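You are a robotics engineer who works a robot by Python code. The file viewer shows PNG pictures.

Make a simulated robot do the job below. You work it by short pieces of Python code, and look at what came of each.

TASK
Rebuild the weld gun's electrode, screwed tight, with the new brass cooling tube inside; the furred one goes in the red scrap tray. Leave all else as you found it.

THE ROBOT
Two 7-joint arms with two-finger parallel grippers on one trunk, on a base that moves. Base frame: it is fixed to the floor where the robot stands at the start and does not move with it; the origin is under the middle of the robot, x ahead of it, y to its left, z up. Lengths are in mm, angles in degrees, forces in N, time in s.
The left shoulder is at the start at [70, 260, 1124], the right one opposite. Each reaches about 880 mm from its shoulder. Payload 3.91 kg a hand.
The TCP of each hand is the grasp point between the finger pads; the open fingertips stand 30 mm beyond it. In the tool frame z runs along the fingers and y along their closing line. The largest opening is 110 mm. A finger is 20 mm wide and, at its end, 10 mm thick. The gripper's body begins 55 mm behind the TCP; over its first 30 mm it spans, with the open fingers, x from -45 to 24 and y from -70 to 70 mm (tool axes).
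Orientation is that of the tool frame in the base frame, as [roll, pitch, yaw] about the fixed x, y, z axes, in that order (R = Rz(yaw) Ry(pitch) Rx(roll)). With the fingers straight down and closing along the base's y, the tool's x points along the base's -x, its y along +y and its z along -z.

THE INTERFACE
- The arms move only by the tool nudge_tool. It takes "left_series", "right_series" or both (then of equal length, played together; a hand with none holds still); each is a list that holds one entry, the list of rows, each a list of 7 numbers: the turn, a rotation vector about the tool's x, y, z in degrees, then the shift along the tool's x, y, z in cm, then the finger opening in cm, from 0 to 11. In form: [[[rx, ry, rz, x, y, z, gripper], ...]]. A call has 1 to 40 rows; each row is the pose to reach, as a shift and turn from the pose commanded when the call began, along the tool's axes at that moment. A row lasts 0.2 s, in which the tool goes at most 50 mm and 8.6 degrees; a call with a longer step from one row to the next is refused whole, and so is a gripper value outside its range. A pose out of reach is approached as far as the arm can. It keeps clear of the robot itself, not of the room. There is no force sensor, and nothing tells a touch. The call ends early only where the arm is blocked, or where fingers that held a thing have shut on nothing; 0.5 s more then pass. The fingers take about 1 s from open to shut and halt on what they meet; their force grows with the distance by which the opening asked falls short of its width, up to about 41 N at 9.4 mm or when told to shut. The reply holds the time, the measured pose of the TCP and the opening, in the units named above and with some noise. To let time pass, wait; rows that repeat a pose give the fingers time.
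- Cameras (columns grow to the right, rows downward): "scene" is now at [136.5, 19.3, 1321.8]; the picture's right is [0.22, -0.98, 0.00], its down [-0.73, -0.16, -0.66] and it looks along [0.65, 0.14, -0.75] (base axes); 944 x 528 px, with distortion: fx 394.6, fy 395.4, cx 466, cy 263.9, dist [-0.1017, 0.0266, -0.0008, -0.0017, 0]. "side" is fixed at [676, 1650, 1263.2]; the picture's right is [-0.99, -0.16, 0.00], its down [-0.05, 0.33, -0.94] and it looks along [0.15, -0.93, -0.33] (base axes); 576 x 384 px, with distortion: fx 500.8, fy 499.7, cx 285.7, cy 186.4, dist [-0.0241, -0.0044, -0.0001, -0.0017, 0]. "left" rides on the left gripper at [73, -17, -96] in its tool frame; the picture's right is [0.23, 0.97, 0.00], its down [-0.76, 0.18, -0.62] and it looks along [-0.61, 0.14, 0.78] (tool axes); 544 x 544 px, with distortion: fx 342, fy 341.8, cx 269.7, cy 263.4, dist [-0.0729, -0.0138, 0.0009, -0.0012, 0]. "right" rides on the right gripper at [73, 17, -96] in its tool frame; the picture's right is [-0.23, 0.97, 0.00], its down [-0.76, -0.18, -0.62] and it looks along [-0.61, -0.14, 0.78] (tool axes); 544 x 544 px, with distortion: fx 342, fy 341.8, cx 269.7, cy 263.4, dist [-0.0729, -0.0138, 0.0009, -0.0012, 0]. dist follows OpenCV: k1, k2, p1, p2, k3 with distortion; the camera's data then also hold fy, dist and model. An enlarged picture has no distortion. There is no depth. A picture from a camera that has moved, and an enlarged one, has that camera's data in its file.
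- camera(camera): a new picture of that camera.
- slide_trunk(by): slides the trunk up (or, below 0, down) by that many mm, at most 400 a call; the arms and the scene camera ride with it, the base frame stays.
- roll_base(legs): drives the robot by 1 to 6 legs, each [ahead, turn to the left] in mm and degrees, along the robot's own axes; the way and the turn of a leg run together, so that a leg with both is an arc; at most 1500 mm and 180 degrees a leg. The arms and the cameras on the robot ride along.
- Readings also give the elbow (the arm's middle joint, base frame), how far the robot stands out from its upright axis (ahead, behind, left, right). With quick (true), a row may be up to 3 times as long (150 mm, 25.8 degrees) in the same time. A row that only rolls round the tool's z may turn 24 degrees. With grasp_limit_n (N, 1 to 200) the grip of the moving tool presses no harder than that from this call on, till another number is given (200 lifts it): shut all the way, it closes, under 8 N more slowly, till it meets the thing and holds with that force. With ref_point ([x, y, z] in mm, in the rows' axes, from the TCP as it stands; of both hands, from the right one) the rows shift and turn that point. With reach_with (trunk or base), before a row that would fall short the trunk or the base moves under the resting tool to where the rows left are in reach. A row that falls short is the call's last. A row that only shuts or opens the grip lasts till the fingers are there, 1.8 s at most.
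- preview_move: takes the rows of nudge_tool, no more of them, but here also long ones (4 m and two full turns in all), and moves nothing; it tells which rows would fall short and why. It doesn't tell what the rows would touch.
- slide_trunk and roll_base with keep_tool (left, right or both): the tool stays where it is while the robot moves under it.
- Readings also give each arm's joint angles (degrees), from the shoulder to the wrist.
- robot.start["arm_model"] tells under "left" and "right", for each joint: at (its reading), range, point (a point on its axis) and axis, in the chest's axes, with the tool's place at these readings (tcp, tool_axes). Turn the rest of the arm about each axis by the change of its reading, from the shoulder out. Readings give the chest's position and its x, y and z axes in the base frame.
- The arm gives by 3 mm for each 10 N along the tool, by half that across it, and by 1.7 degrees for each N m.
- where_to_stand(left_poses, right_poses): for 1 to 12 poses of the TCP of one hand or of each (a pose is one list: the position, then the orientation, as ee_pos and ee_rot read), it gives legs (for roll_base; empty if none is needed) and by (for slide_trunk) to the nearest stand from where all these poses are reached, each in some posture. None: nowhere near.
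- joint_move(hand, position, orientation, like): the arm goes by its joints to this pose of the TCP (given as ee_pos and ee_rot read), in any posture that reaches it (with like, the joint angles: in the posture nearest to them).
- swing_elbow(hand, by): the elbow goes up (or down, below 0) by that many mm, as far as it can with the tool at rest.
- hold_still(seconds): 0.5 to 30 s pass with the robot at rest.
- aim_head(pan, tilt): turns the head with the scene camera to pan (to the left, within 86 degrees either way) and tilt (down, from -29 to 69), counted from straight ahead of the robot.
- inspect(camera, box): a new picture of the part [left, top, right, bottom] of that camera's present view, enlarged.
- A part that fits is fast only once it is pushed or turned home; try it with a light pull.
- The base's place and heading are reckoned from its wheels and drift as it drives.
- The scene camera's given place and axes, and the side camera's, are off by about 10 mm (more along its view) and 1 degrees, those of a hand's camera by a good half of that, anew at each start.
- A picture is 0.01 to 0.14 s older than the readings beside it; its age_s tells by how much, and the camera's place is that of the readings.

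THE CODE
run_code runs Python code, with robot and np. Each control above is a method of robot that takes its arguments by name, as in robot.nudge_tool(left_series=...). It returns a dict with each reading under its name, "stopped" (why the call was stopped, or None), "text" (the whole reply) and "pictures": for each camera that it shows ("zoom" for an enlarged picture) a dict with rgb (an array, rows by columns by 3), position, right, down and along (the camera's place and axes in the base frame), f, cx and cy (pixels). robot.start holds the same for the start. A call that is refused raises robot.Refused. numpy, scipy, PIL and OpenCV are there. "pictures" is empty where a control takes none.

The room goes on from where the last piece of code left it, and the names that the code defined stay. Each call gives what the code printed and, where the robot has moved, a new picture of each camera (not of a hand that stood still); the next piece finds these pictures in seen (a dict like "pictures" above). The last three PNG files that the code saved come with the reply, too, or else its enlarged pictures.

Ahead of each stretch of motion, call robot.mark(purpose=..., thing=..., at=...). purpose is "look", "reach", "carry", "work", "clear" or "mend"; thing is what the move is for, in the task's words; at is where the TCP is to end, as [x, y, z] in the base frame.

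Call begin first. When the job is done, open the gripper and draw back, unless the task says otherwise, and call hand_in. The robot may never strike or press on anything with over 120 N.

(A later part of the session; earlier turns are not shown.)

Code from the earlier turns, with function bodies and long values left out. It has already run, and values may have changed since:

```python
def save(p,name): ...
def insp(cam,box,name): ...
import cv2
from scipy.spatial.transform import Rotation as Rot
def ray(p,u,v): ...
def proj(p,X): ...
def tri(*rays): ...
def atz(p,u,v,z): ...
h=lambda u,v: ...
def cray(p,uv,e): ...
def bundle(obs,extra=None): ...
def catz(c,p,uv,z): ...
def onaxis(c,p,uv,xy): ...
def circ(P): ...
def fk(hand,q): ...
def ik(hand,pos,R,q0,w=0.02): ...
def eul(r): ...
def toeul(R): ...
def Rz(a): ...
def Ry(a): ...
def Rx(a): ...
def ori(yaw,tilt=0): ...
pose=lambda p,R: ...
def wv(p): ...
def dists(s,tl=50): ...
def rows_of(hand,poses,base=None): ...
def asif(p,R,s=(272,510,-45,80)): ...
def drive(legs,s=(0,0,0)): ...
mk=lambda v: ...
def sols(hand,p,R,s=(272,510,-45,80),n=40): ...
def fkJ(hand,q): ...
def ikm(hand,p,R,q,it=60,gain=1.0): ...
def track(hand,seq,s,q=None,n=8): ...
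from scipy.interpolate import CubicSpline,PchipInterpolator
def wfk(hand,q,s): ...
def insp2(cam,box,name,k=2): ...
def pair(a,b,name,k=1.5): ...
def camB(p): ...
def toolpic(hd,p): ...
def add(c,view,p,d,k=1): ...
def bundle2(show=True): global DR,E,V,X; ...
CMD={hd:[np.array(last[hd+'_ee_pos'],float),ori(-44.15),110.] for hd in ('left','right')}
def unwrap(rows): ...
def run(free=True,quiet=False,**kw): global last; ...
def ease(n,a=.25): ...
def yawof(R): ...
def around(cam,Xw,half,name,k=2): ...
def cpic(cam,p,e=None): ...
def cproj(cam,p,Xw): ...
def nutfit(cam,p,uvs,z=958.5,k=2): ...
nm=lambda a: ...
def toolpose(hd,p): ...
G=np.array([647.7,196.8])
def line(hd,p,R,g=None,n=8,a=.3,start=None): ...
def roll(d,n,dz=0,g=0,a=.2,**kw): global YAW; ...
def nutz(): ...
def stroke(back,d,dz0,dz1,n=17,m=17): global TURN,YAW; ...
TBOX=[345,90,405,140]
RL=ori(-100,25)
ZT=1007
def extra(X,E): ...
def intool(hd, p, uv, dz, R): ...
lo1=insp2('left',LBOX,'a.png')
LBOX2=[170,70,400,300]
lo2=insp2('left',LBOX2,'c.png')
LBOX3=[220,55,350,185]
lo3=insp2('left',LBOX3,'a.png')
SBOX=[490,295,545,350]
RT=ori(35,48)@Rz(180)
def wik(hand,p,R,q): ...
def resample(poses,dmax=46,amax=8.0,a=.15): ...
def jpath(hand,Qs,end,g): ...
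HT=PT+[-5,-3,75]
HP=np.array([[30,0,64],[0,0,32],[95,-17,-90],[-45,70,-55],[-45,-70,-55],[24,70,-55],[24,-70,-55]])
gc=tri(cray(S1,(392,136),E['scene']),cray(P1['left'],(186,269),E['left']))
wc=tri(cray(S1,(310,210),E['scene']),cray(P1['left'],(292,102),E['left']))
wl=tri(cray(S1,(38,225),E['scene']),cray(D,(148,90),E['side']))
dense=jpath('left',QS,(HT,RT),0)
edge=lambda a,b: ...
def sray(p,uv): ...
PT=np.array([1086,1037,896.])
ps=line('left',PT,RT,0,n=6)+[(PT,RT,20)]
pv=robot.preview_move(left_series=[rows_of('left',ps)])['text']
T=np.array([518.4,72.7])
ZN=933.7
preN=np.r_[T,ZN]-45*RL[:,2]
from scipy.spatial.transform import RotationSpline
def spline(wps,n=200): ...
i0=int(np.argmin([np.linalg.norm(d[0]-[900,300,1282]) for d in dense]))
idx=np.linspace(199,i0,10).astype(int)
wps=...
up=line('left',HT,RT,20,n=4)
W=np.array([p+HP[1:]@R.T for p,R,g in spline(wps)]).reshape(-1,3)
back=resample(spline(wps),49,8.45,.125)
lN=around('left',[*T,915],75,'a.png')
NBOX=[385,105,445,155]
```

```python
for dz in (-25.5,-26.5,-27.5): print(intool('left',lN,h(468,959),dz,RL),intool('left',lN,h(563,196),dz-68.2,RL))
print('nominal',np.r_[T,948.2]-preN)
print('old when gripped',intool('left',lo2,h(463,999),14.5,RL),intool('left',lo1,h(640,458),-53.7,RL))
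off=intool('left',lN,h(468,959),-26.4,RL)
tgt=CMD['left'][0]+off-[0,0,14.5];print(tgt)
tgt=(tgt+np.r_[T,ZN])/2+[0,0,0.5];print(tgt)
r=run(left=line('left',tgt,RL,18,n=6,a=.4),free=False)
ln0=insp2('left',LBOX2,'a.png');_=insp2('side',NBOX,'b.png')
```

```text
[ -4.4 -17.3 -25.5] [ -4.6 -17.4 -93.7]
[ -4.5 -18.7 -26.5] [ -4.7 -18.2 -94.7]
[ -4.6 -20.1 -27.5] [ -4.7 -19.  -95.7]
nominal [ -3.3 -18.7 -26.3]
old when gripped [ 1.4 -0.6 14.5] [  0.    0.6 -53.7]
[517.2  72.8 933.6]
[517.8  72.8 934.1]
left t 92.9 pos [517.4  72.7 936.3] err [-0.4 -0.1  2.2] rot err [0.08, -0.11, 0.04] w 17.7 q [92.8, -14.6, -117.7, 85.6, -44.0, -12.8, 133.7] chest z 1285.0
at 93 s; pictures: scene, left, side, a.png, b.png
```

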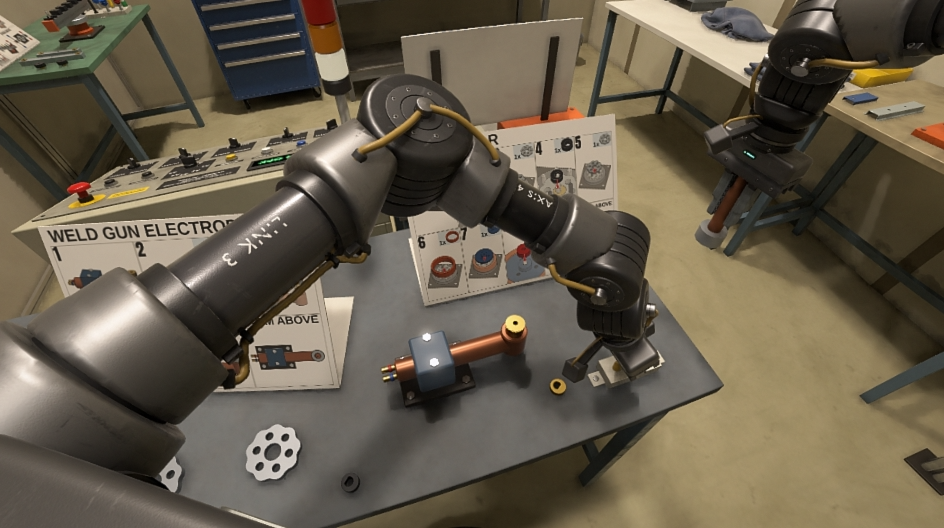

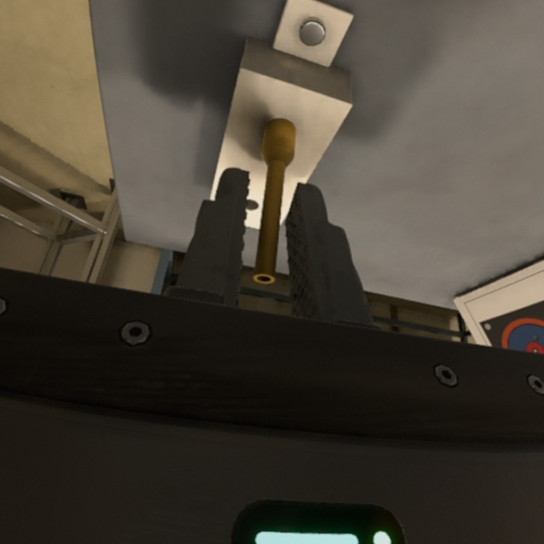

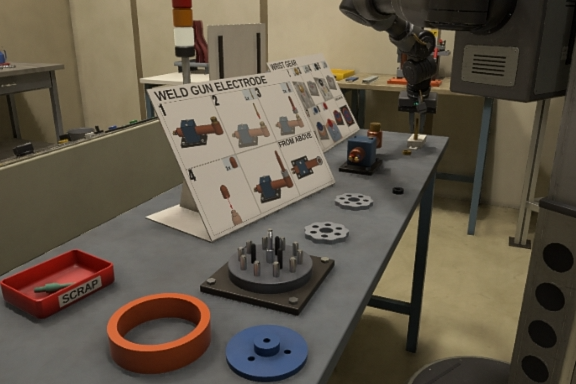

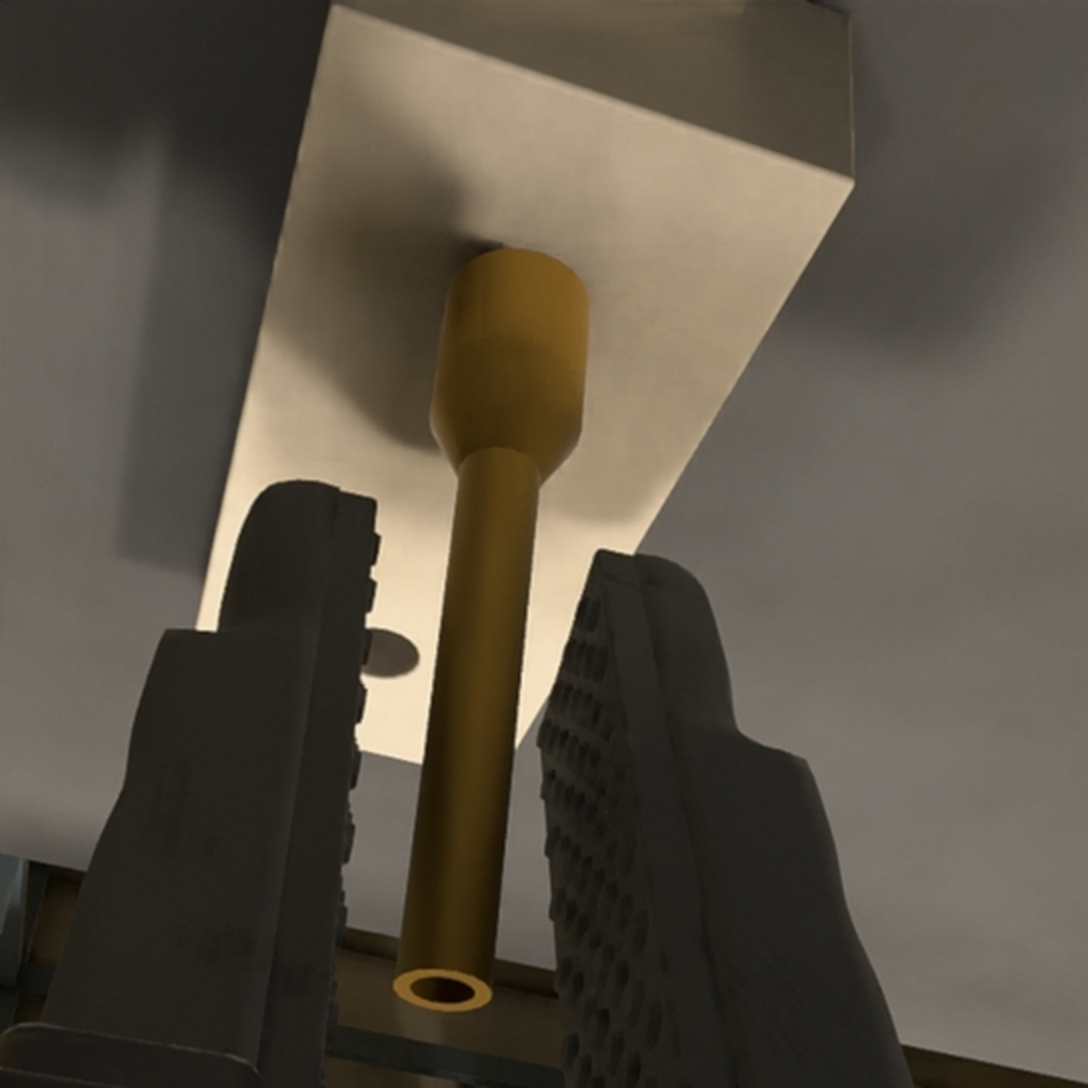

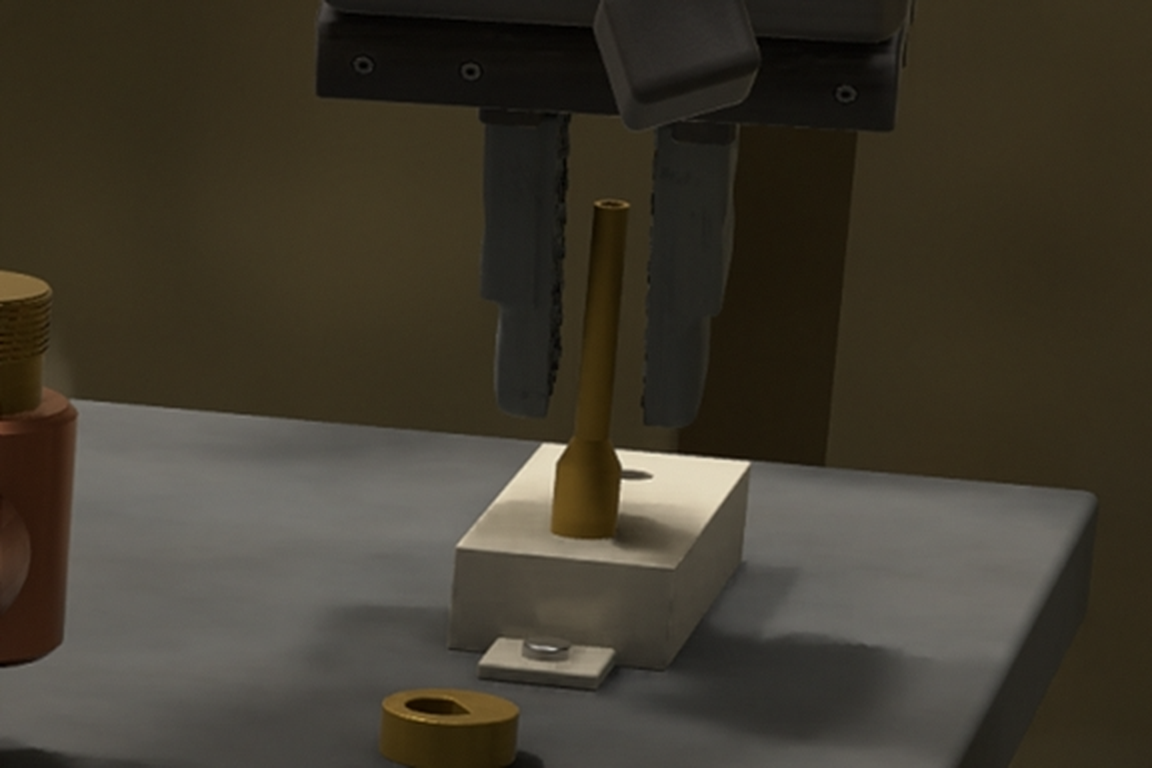

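```python
p=CMD['left'][0].copy()
r=run(left=[(p,RL,0)],free=False)
if 4<r['left_width']<8:
    robot.mark(purpose='carry',thing='new brass cooling tube',at=[647.7,196.8,1007])
    ps=[(p+[0,0,z],RL,0) for z in (2,7,14,24,42)]
    a=p+[0,0,42];b=np.r_[G,ZT+40];c1_=a+[0,0,95];c2_=b+[0,0,40]
    ps+=[((1-t)**3*a+3*(1-t)**2*t*c1_+3*(1-t)*t*t*c2_+t**3*b,RL,0) for t in np.linspace(0,1,11)[1:]]
    ps+=[(np.r_[G,ZT+z],RL,0) for z in (31,25,22,21)]
    r=run(left=ps,free=False)
    ln3=insp2('left',LBOX3,'a.png');sn2=insp2('side',TBOX,'b.png');scn=insp('scene',SBOX,'c.png')
```

```text
left t 93.6 pos [517.6  72.2 935.9] err [-0.2 -0.6  1.8] rot err [0.08, -0.11, 0.04] w 5.7 q [92.8, -14.7, -117.7, 85.5, -44.0, -12.7, 133.5] chest z 1285.0
left t 97.7 pos [ 649.9  195.4 1029.7] err [ 2.2 -1.4  1.7] rot err [0.08, -0.11, 0.04] w 5.7 q [103.1, 14.7, -111.7, 115.3, -49.7, -13.1, 131.4] chest z 1285.4
at 98 s; pictures: scene, left, side, a.png, b.png, c.png
```

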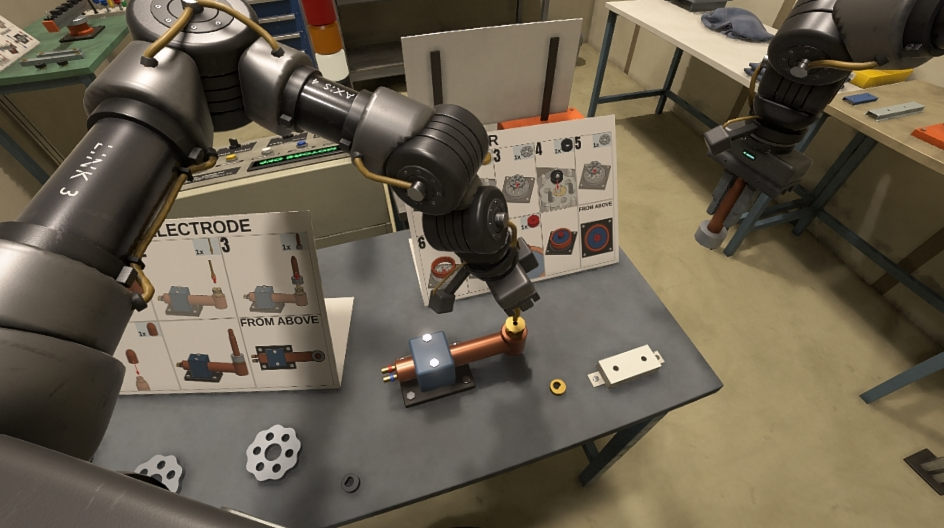

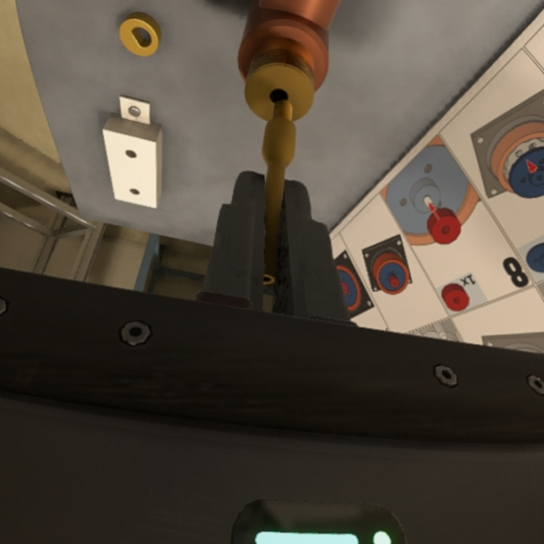

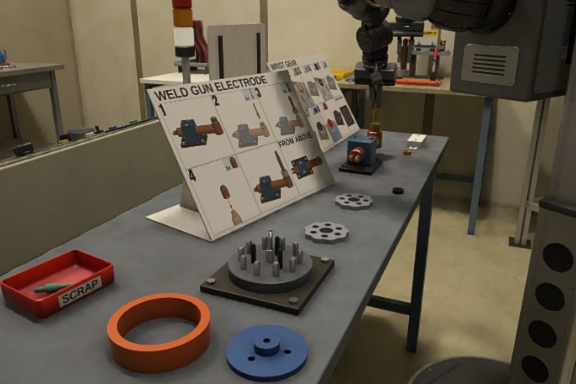

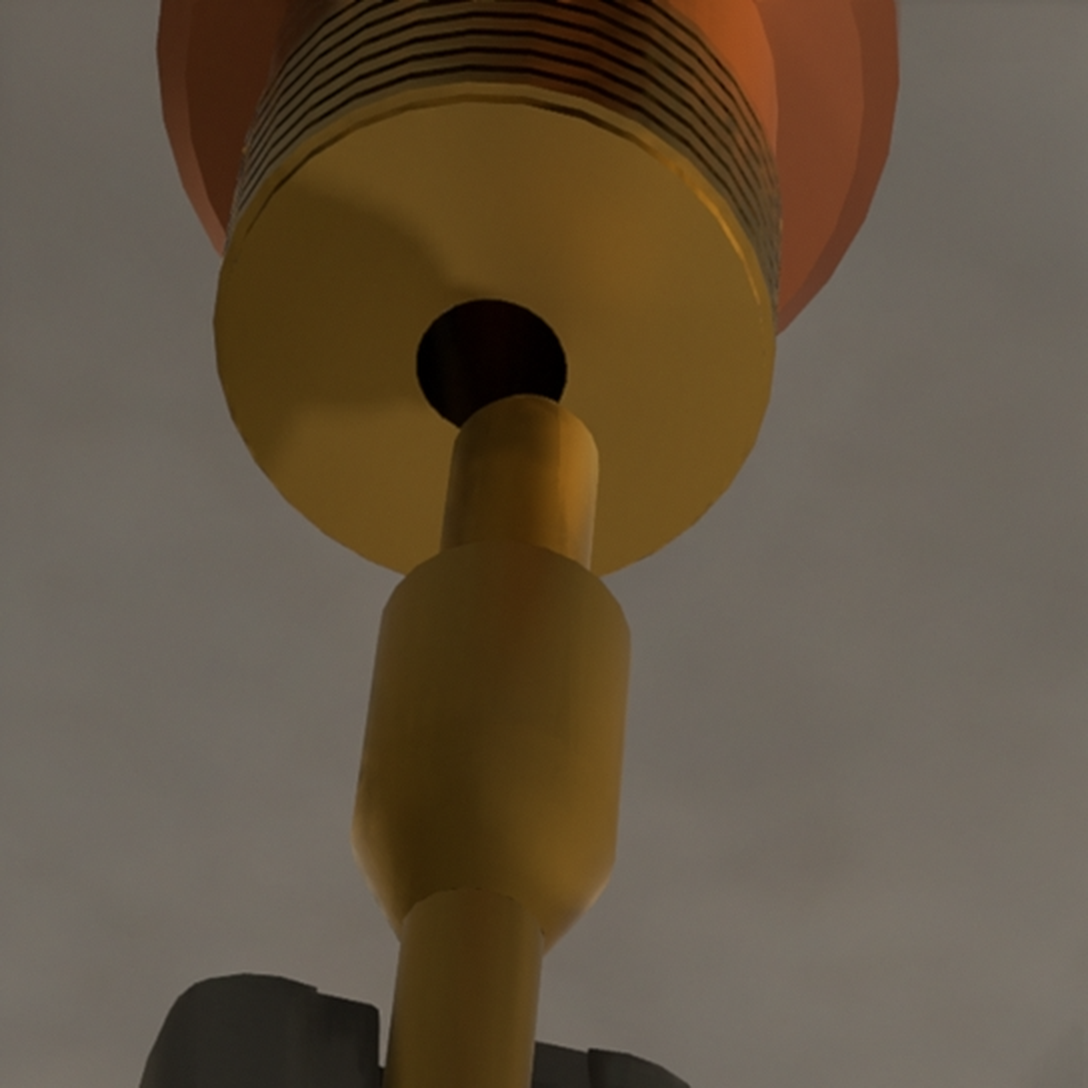

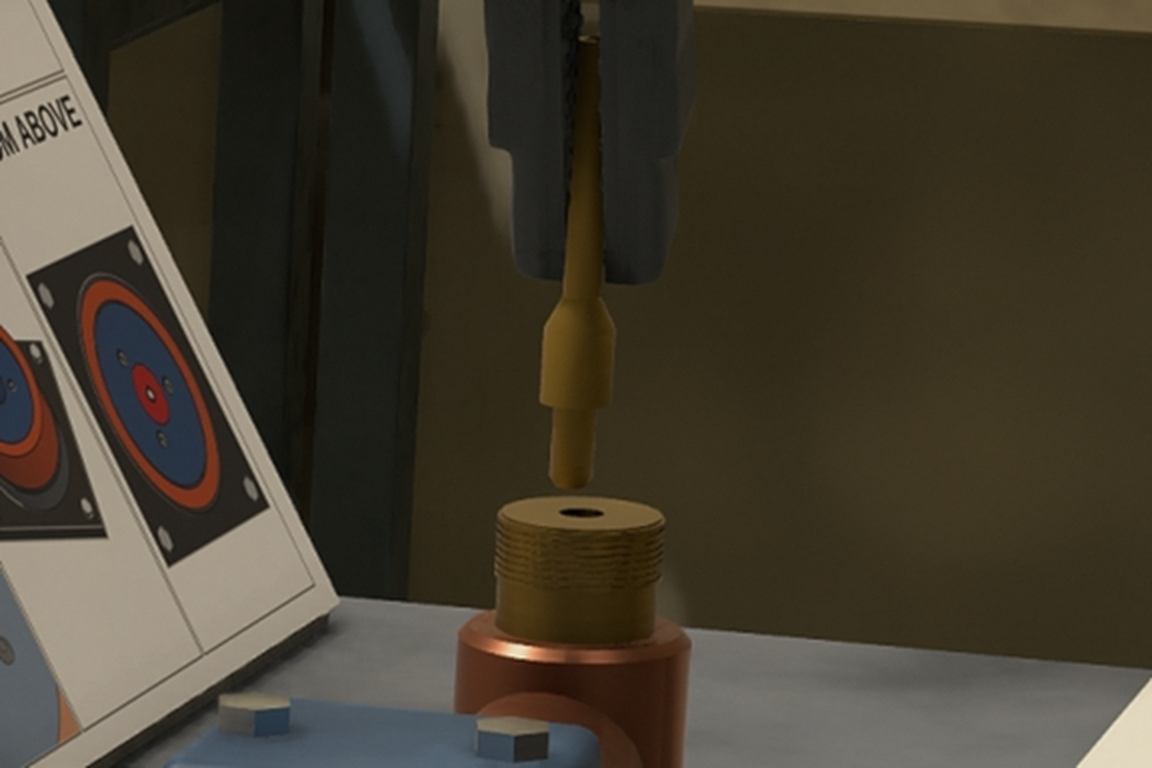

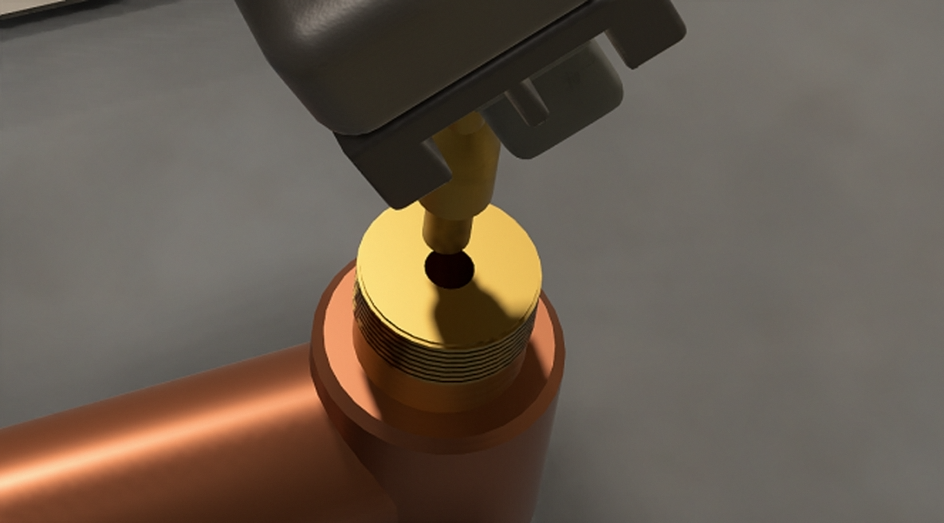

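```python
def holefit(p,dz):
    g=cv2.GaussianBlur(p['rgb'][...,1],(0,0),.8);m=(g<0.45*np.median(g[110:150,200:290])).astype(np.uint8)
    n,lab,st_,ce=cv2.connectedComponentsWithStats(m);i=1+np.argmin([np.hypot(c[0]-258,c[1]-185)+1e3*(s[4]<150) for c,s in zip(ce[1:],st_[1:])])
    cs=cv2.findContours((lab==i).astype(np.uint8),cv2.RETR_EXTERNAL,cv2.CHAIN_APPROX_NONE)[0][0];hull=cv2.convexHull(cs)[:,0]
    P=np.array([intool('left',p,tuple(map(float,q)),dz,RL) for q in hull]);return circ(P)
def arc(p,uvs,dz): return circ(np.array([intool('left',p,h(*q),dz,RL) for q in uvs]))
with np.printoptions(precision=2):
    print('old boss seated',arc(lo1,[(501,440),(516,408),(560,369),(620,351),(690,362),(747,398),(777,445)],-53.7))
    print('old hole at +26',holefit(lo3,-53.7-25.9))
    print('new boss',arc(ln3,[(382,612),(400,580),(440,552),(497,540),(545,546),(592,571),(622,610),(630,635)],-53.7))
    print('new spigot',arc(ln3,[(452,452),(462,424),(490,402),(527,394),(560,402),(588,428),(598,455)],-53.7-14.5))
    print('hole',holefit(ln3,-53.7-21.6))
    print('side',onaxis('side',sn2,h(571,484),G),onaxis('side',sn2,h(581.5,512.5),G),onaxis('side',sn2,h(575.5,402),G))
```

```text
old boss seated (array([ 0.04, -0.14]), np.float64(6.641853143084403))
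old hole at +26 (array([-0.95, -0.9 ]), np.float64(4.159722025923894))
new boss (array([-0.06, -0.01]), np.float64(6.581231169095485))
new spigot (array([-0.08, -0.17]), np.float64(3.9902881634795957))
hole (array([-2.6 , -0.68]), np.float64(4.4585817565757955))
side [642.   196.92 960.81] [639.73 196.98 955.46] [642.1  196.92 976.39]
at 98 s; pictures: none, as the robot has not moved
```

```python
print(intool('left',ln3,h(491.5,367),-75.3,RL))
r=run(left=line('left',CMD['left'][0]+[-2.0,-0.3,-3],RL,0,n=4),free=False)
ln3=insp2('left',LBOX3,'a.png');sn2=insp2('side',TBOX,'b.png');scn=insp('scene',SBOX,'c.png')
```

```text
[ -2.5  -0.1 -75.3]
left t 98.8 pos [ 646.6  195.6 1025.6] err [ 0.9 -0.9  0.6] rot err [0.1, -0.02, -0.0] w 5.7 q [102.6, 14.2, -111.8, 115.1, -49.7, -13.6, 131.6] chest z 1285.4
at 99 s; pictures: scene, left, side, a.png, b.png, c.png
```

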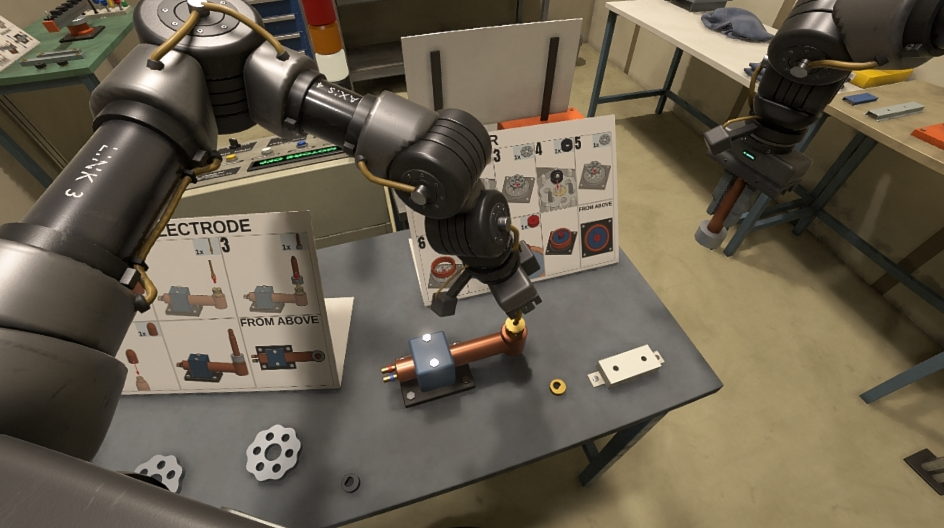

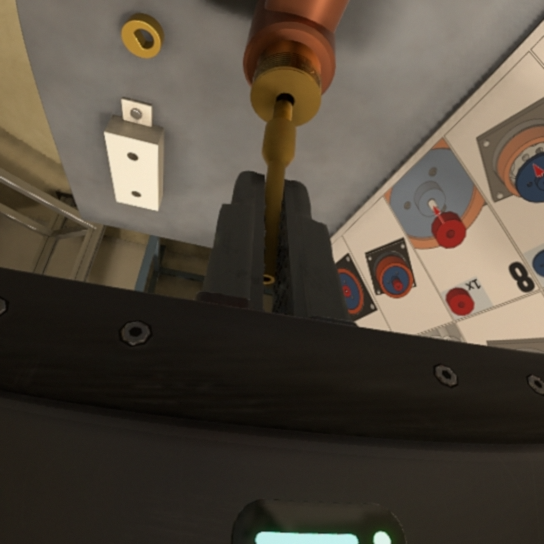

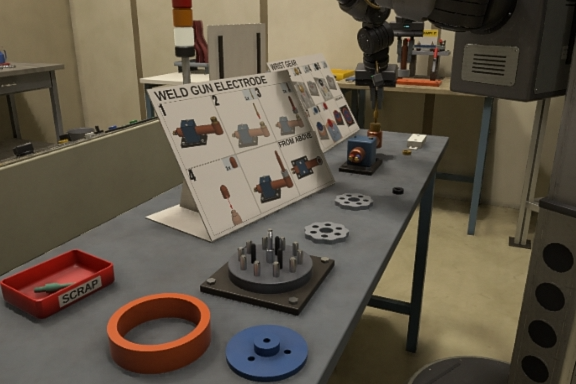

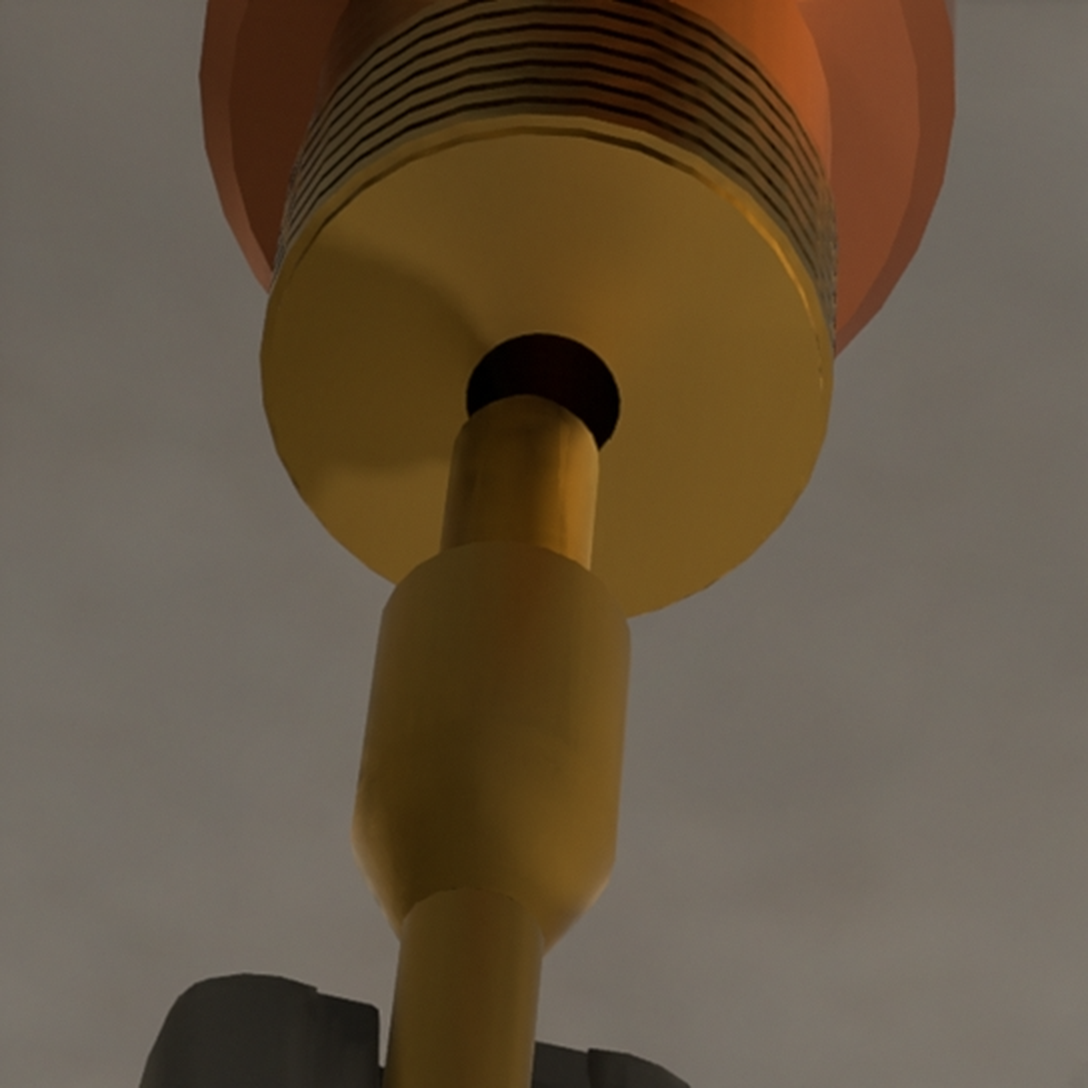

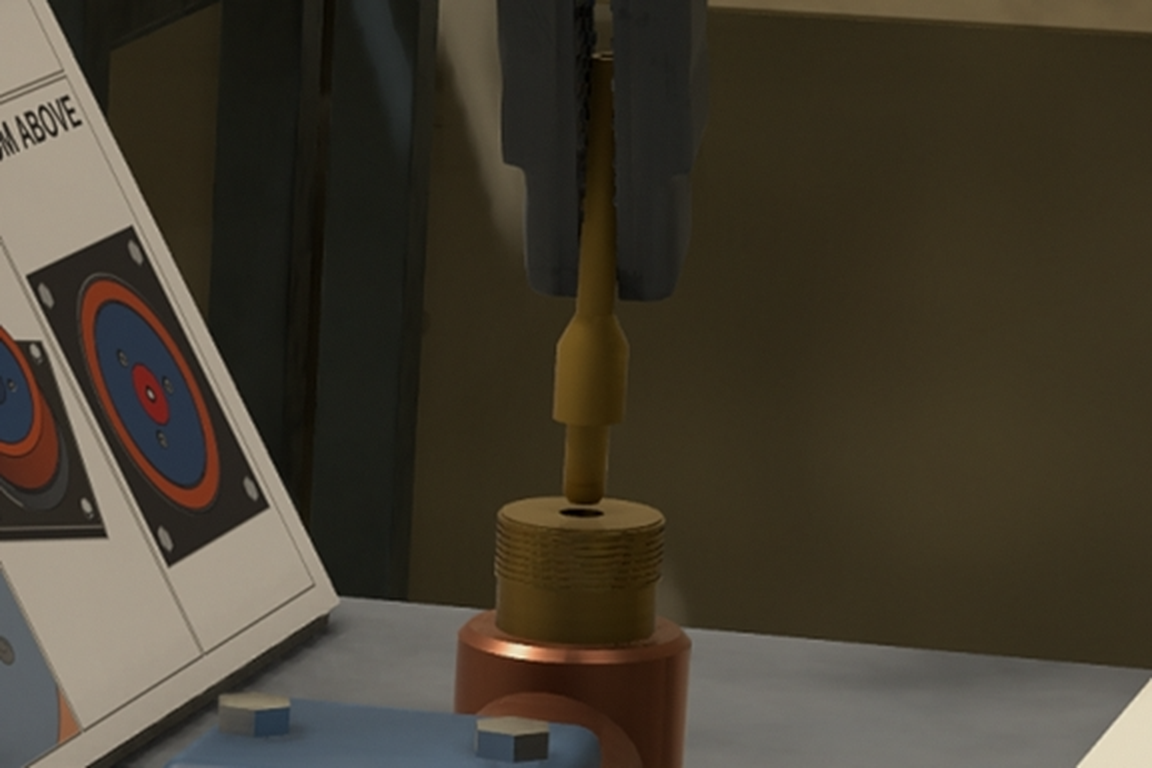

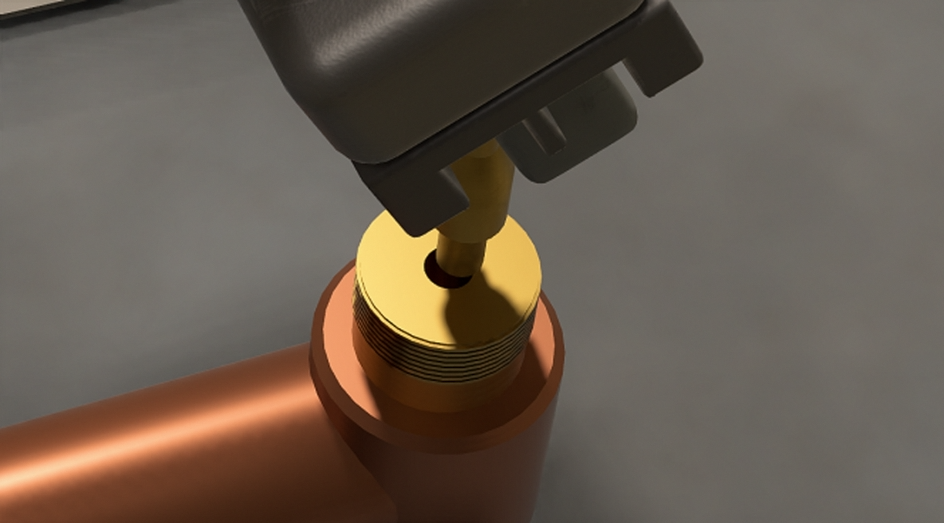

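```python
o=intool('left',ln3,h(543.5,402),-53.7-18.3,RL);print(o.round(2).tolist())
p=CMD['left'][0].copy();d=np.r_[(o[:2]+[.08,.17])*.75,0]
ps=[(p+d*k+[0,0,-z],RL,0) for k,z in [(.7,.3),(1,1),(1,2),(1,3.5),(1,5.5),(1,8)]]
r=run(left=ps,free=False)
ln3=insp2('left',LBOX3,'a.png');sn2=insp2('side',TBOX,'b.png')
```

```text
[0.59, 0.55, -72.0]
left t 100.5 pos [ 646.1  196.4 1017.4] err [-0.1 -0.6  0.4] rot err [0.2, -0.03, -0.0] w 5.7 q [102.0, 14.1, -112.7, 114.8, -48.8, -14.3, 131.0] chest z 1285.5
at 100 s; pictures: scene, left, side, a.png, b.png
```

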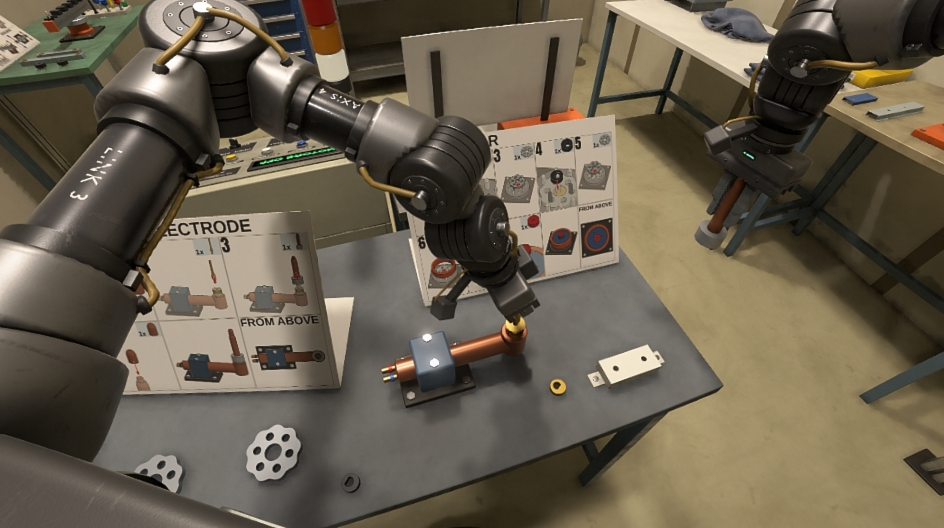

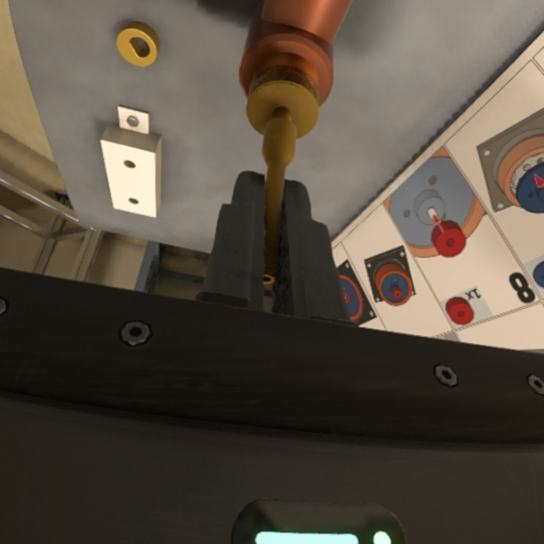

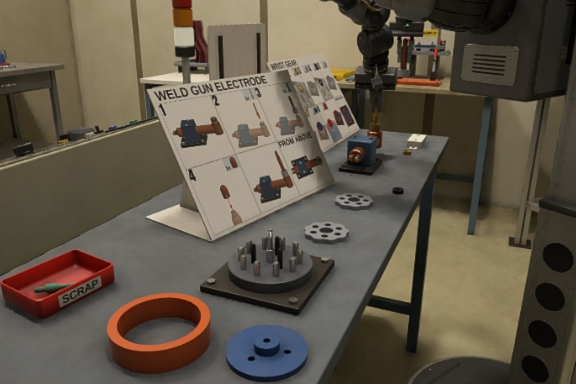

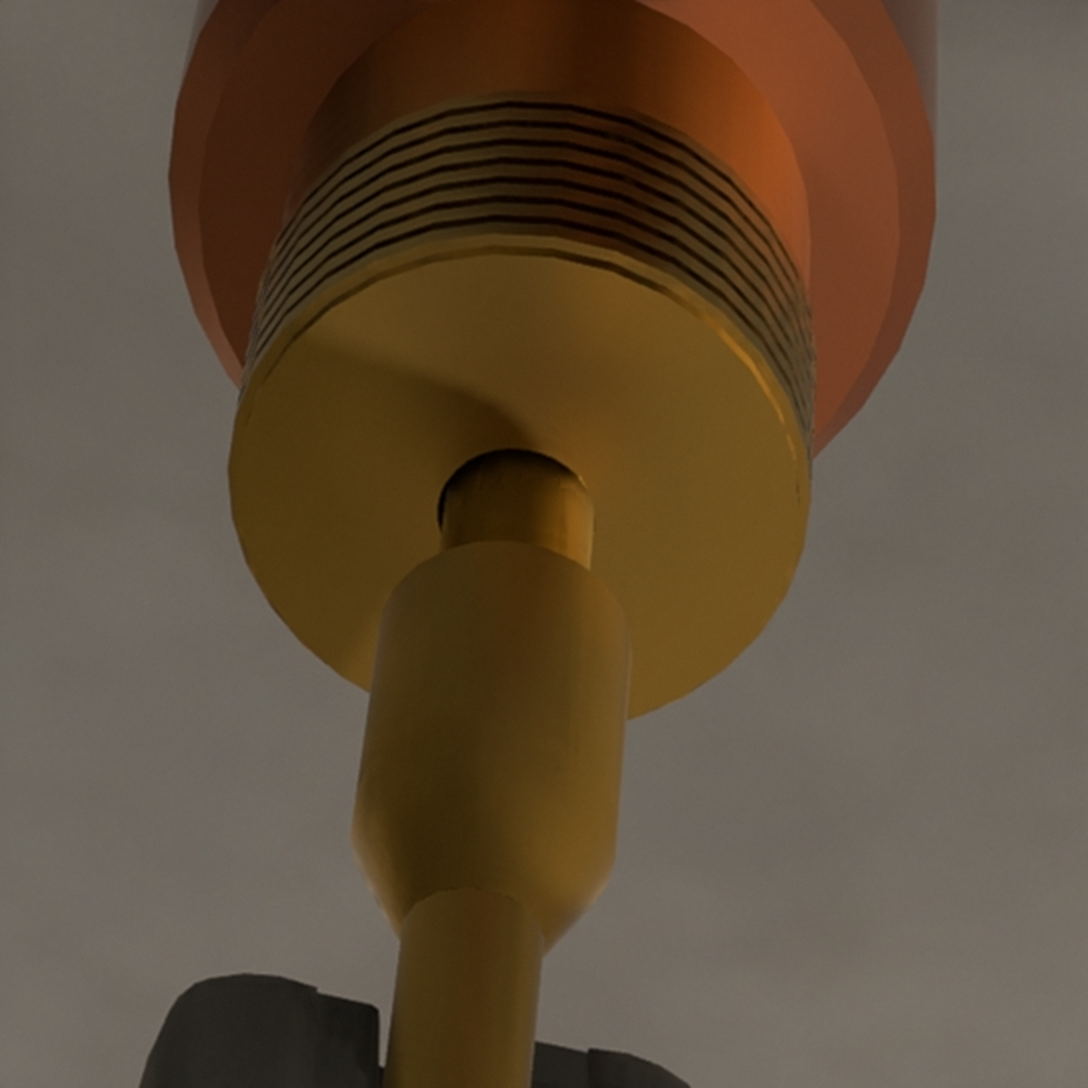

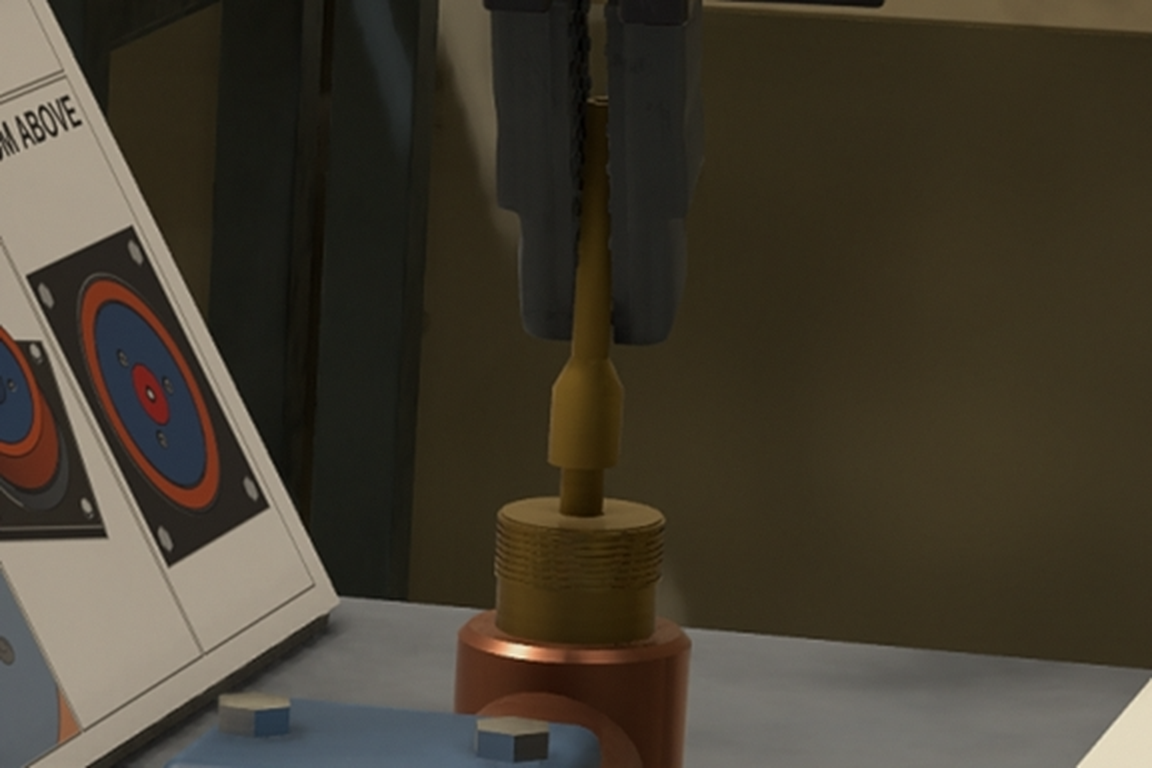

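```python
robot.mark(purpose='work',thing='new brass cooling tube',at=[647,196.8,1007])
p=CMD['left'][0].copy();SEAT=p+[-0.1,0.1,-9.7]
r=run(left=line('left',SEAT+[0,0,-7],RL,0,n=7),free=False)
ln3=insp2('left',LBOX3,'a.png');sn2=insp2('side',TBOX,'b.png')
```

```text
left t 101.9 pos [ 645.7  197.3 1007.6] err [-0.4  0.2  7.3] rot err [-0.23, -0.14, 0.08] w 5.7 q [100.5, 14.1, -113.1, 114.4, -48.4, -15.7, 130.2] chest z 1286.5
at 102 s; pictures: scene, left, side, a.png, b.png
```

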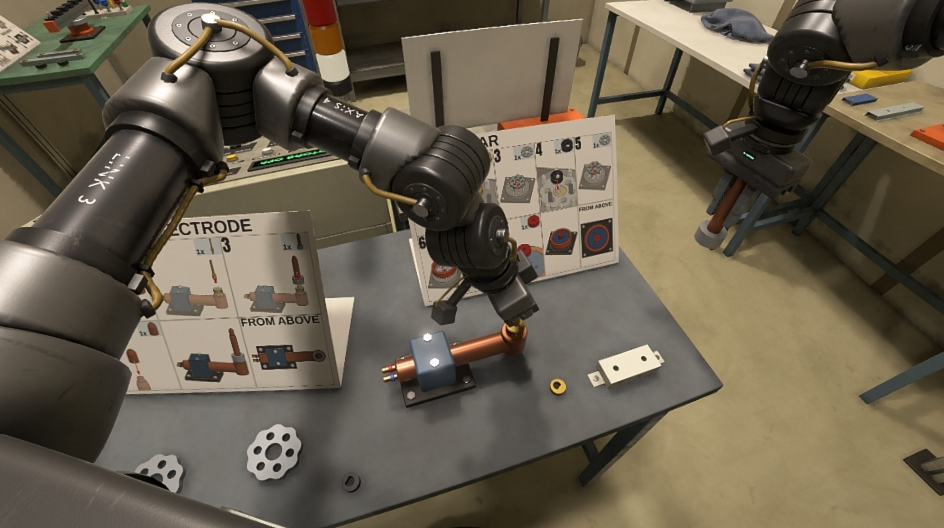

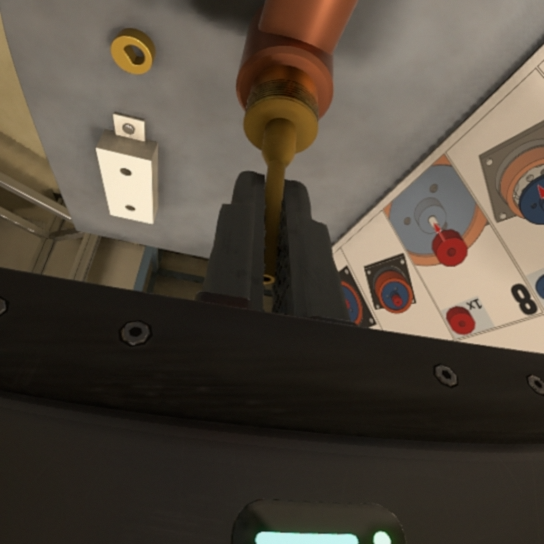

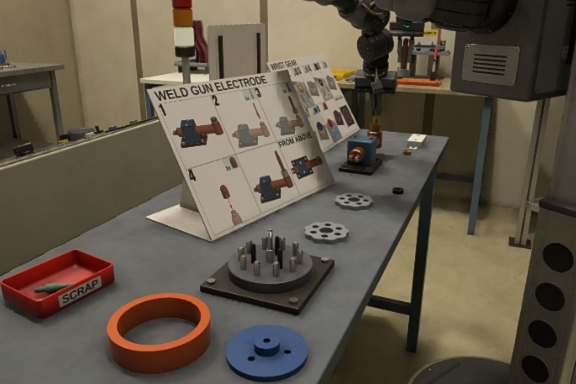

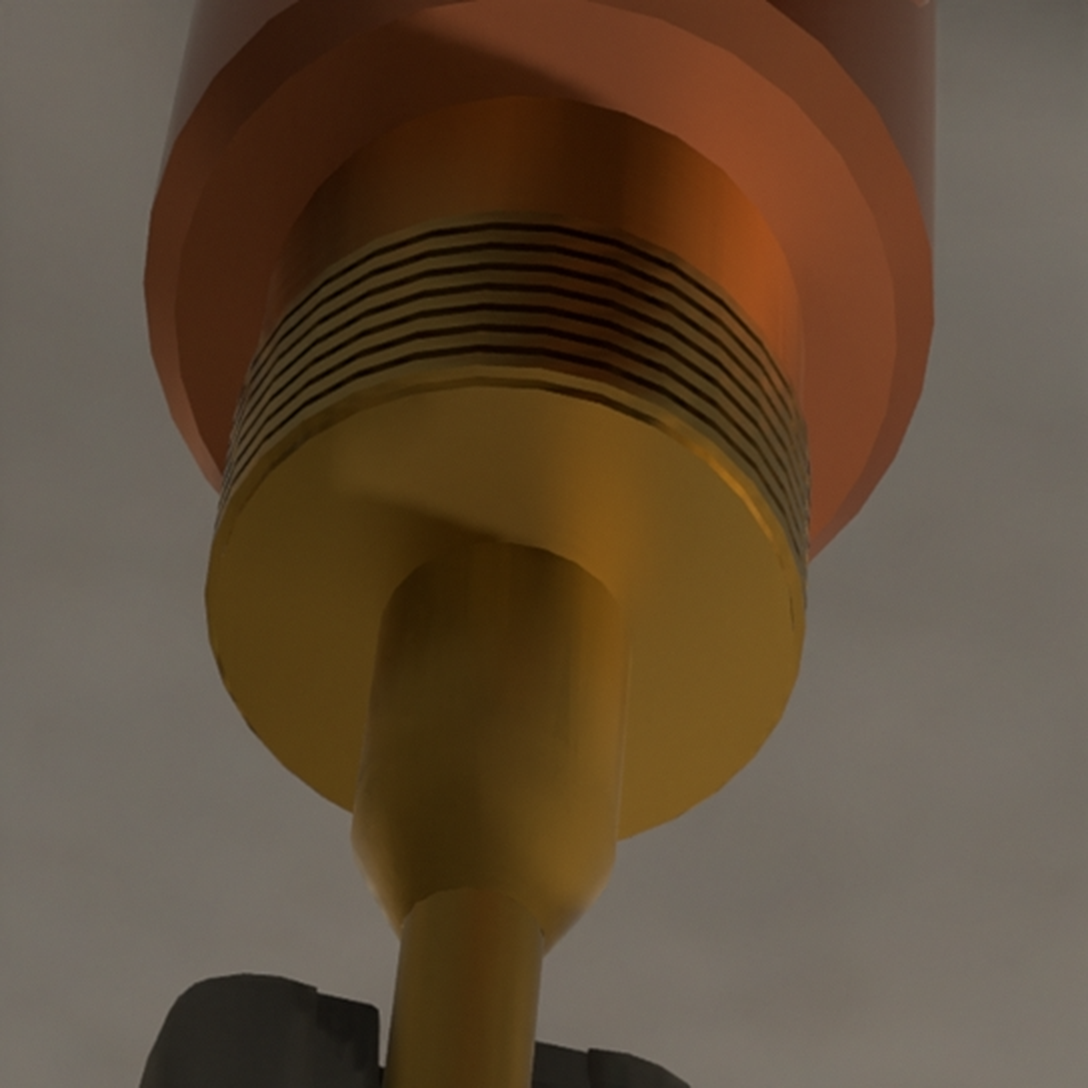

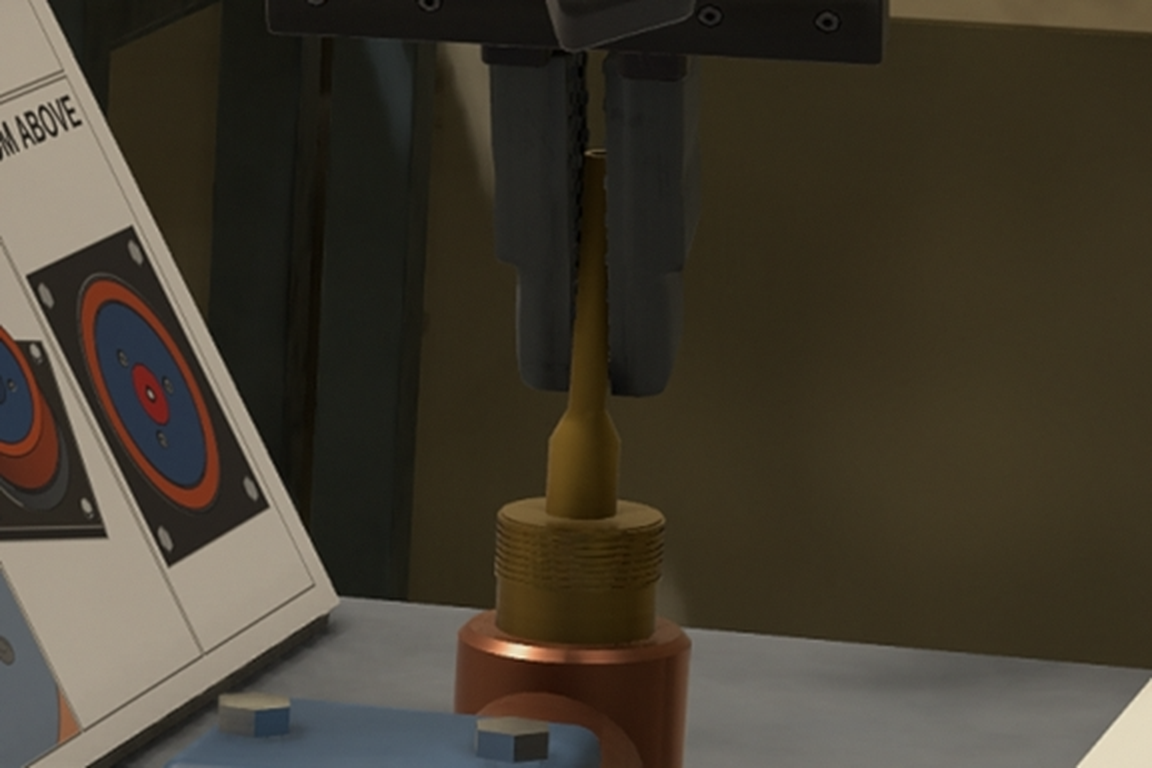

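```python
seat_side=sn2
r=run(left=line('left',SEAT+[0,0,1.3],RL,0,n=5),free=False)
ln3=insp2('left',LBOX3,'a.png');sn2=insp2('side',TBOX,'b.png')
```

```text
left t 103.2 pos [ 647.3  196.8 1009.8] err [ 1.2 -0.3  1.2] rot err [0.2, -0.03, -0.0] w 5.7 q [100.8, 14.1, -112.8, 114.6, -48.8, -15.4, 130.5] chest z 1284.9
at 103 s; pictures: scene, side, a.png, b.png
```

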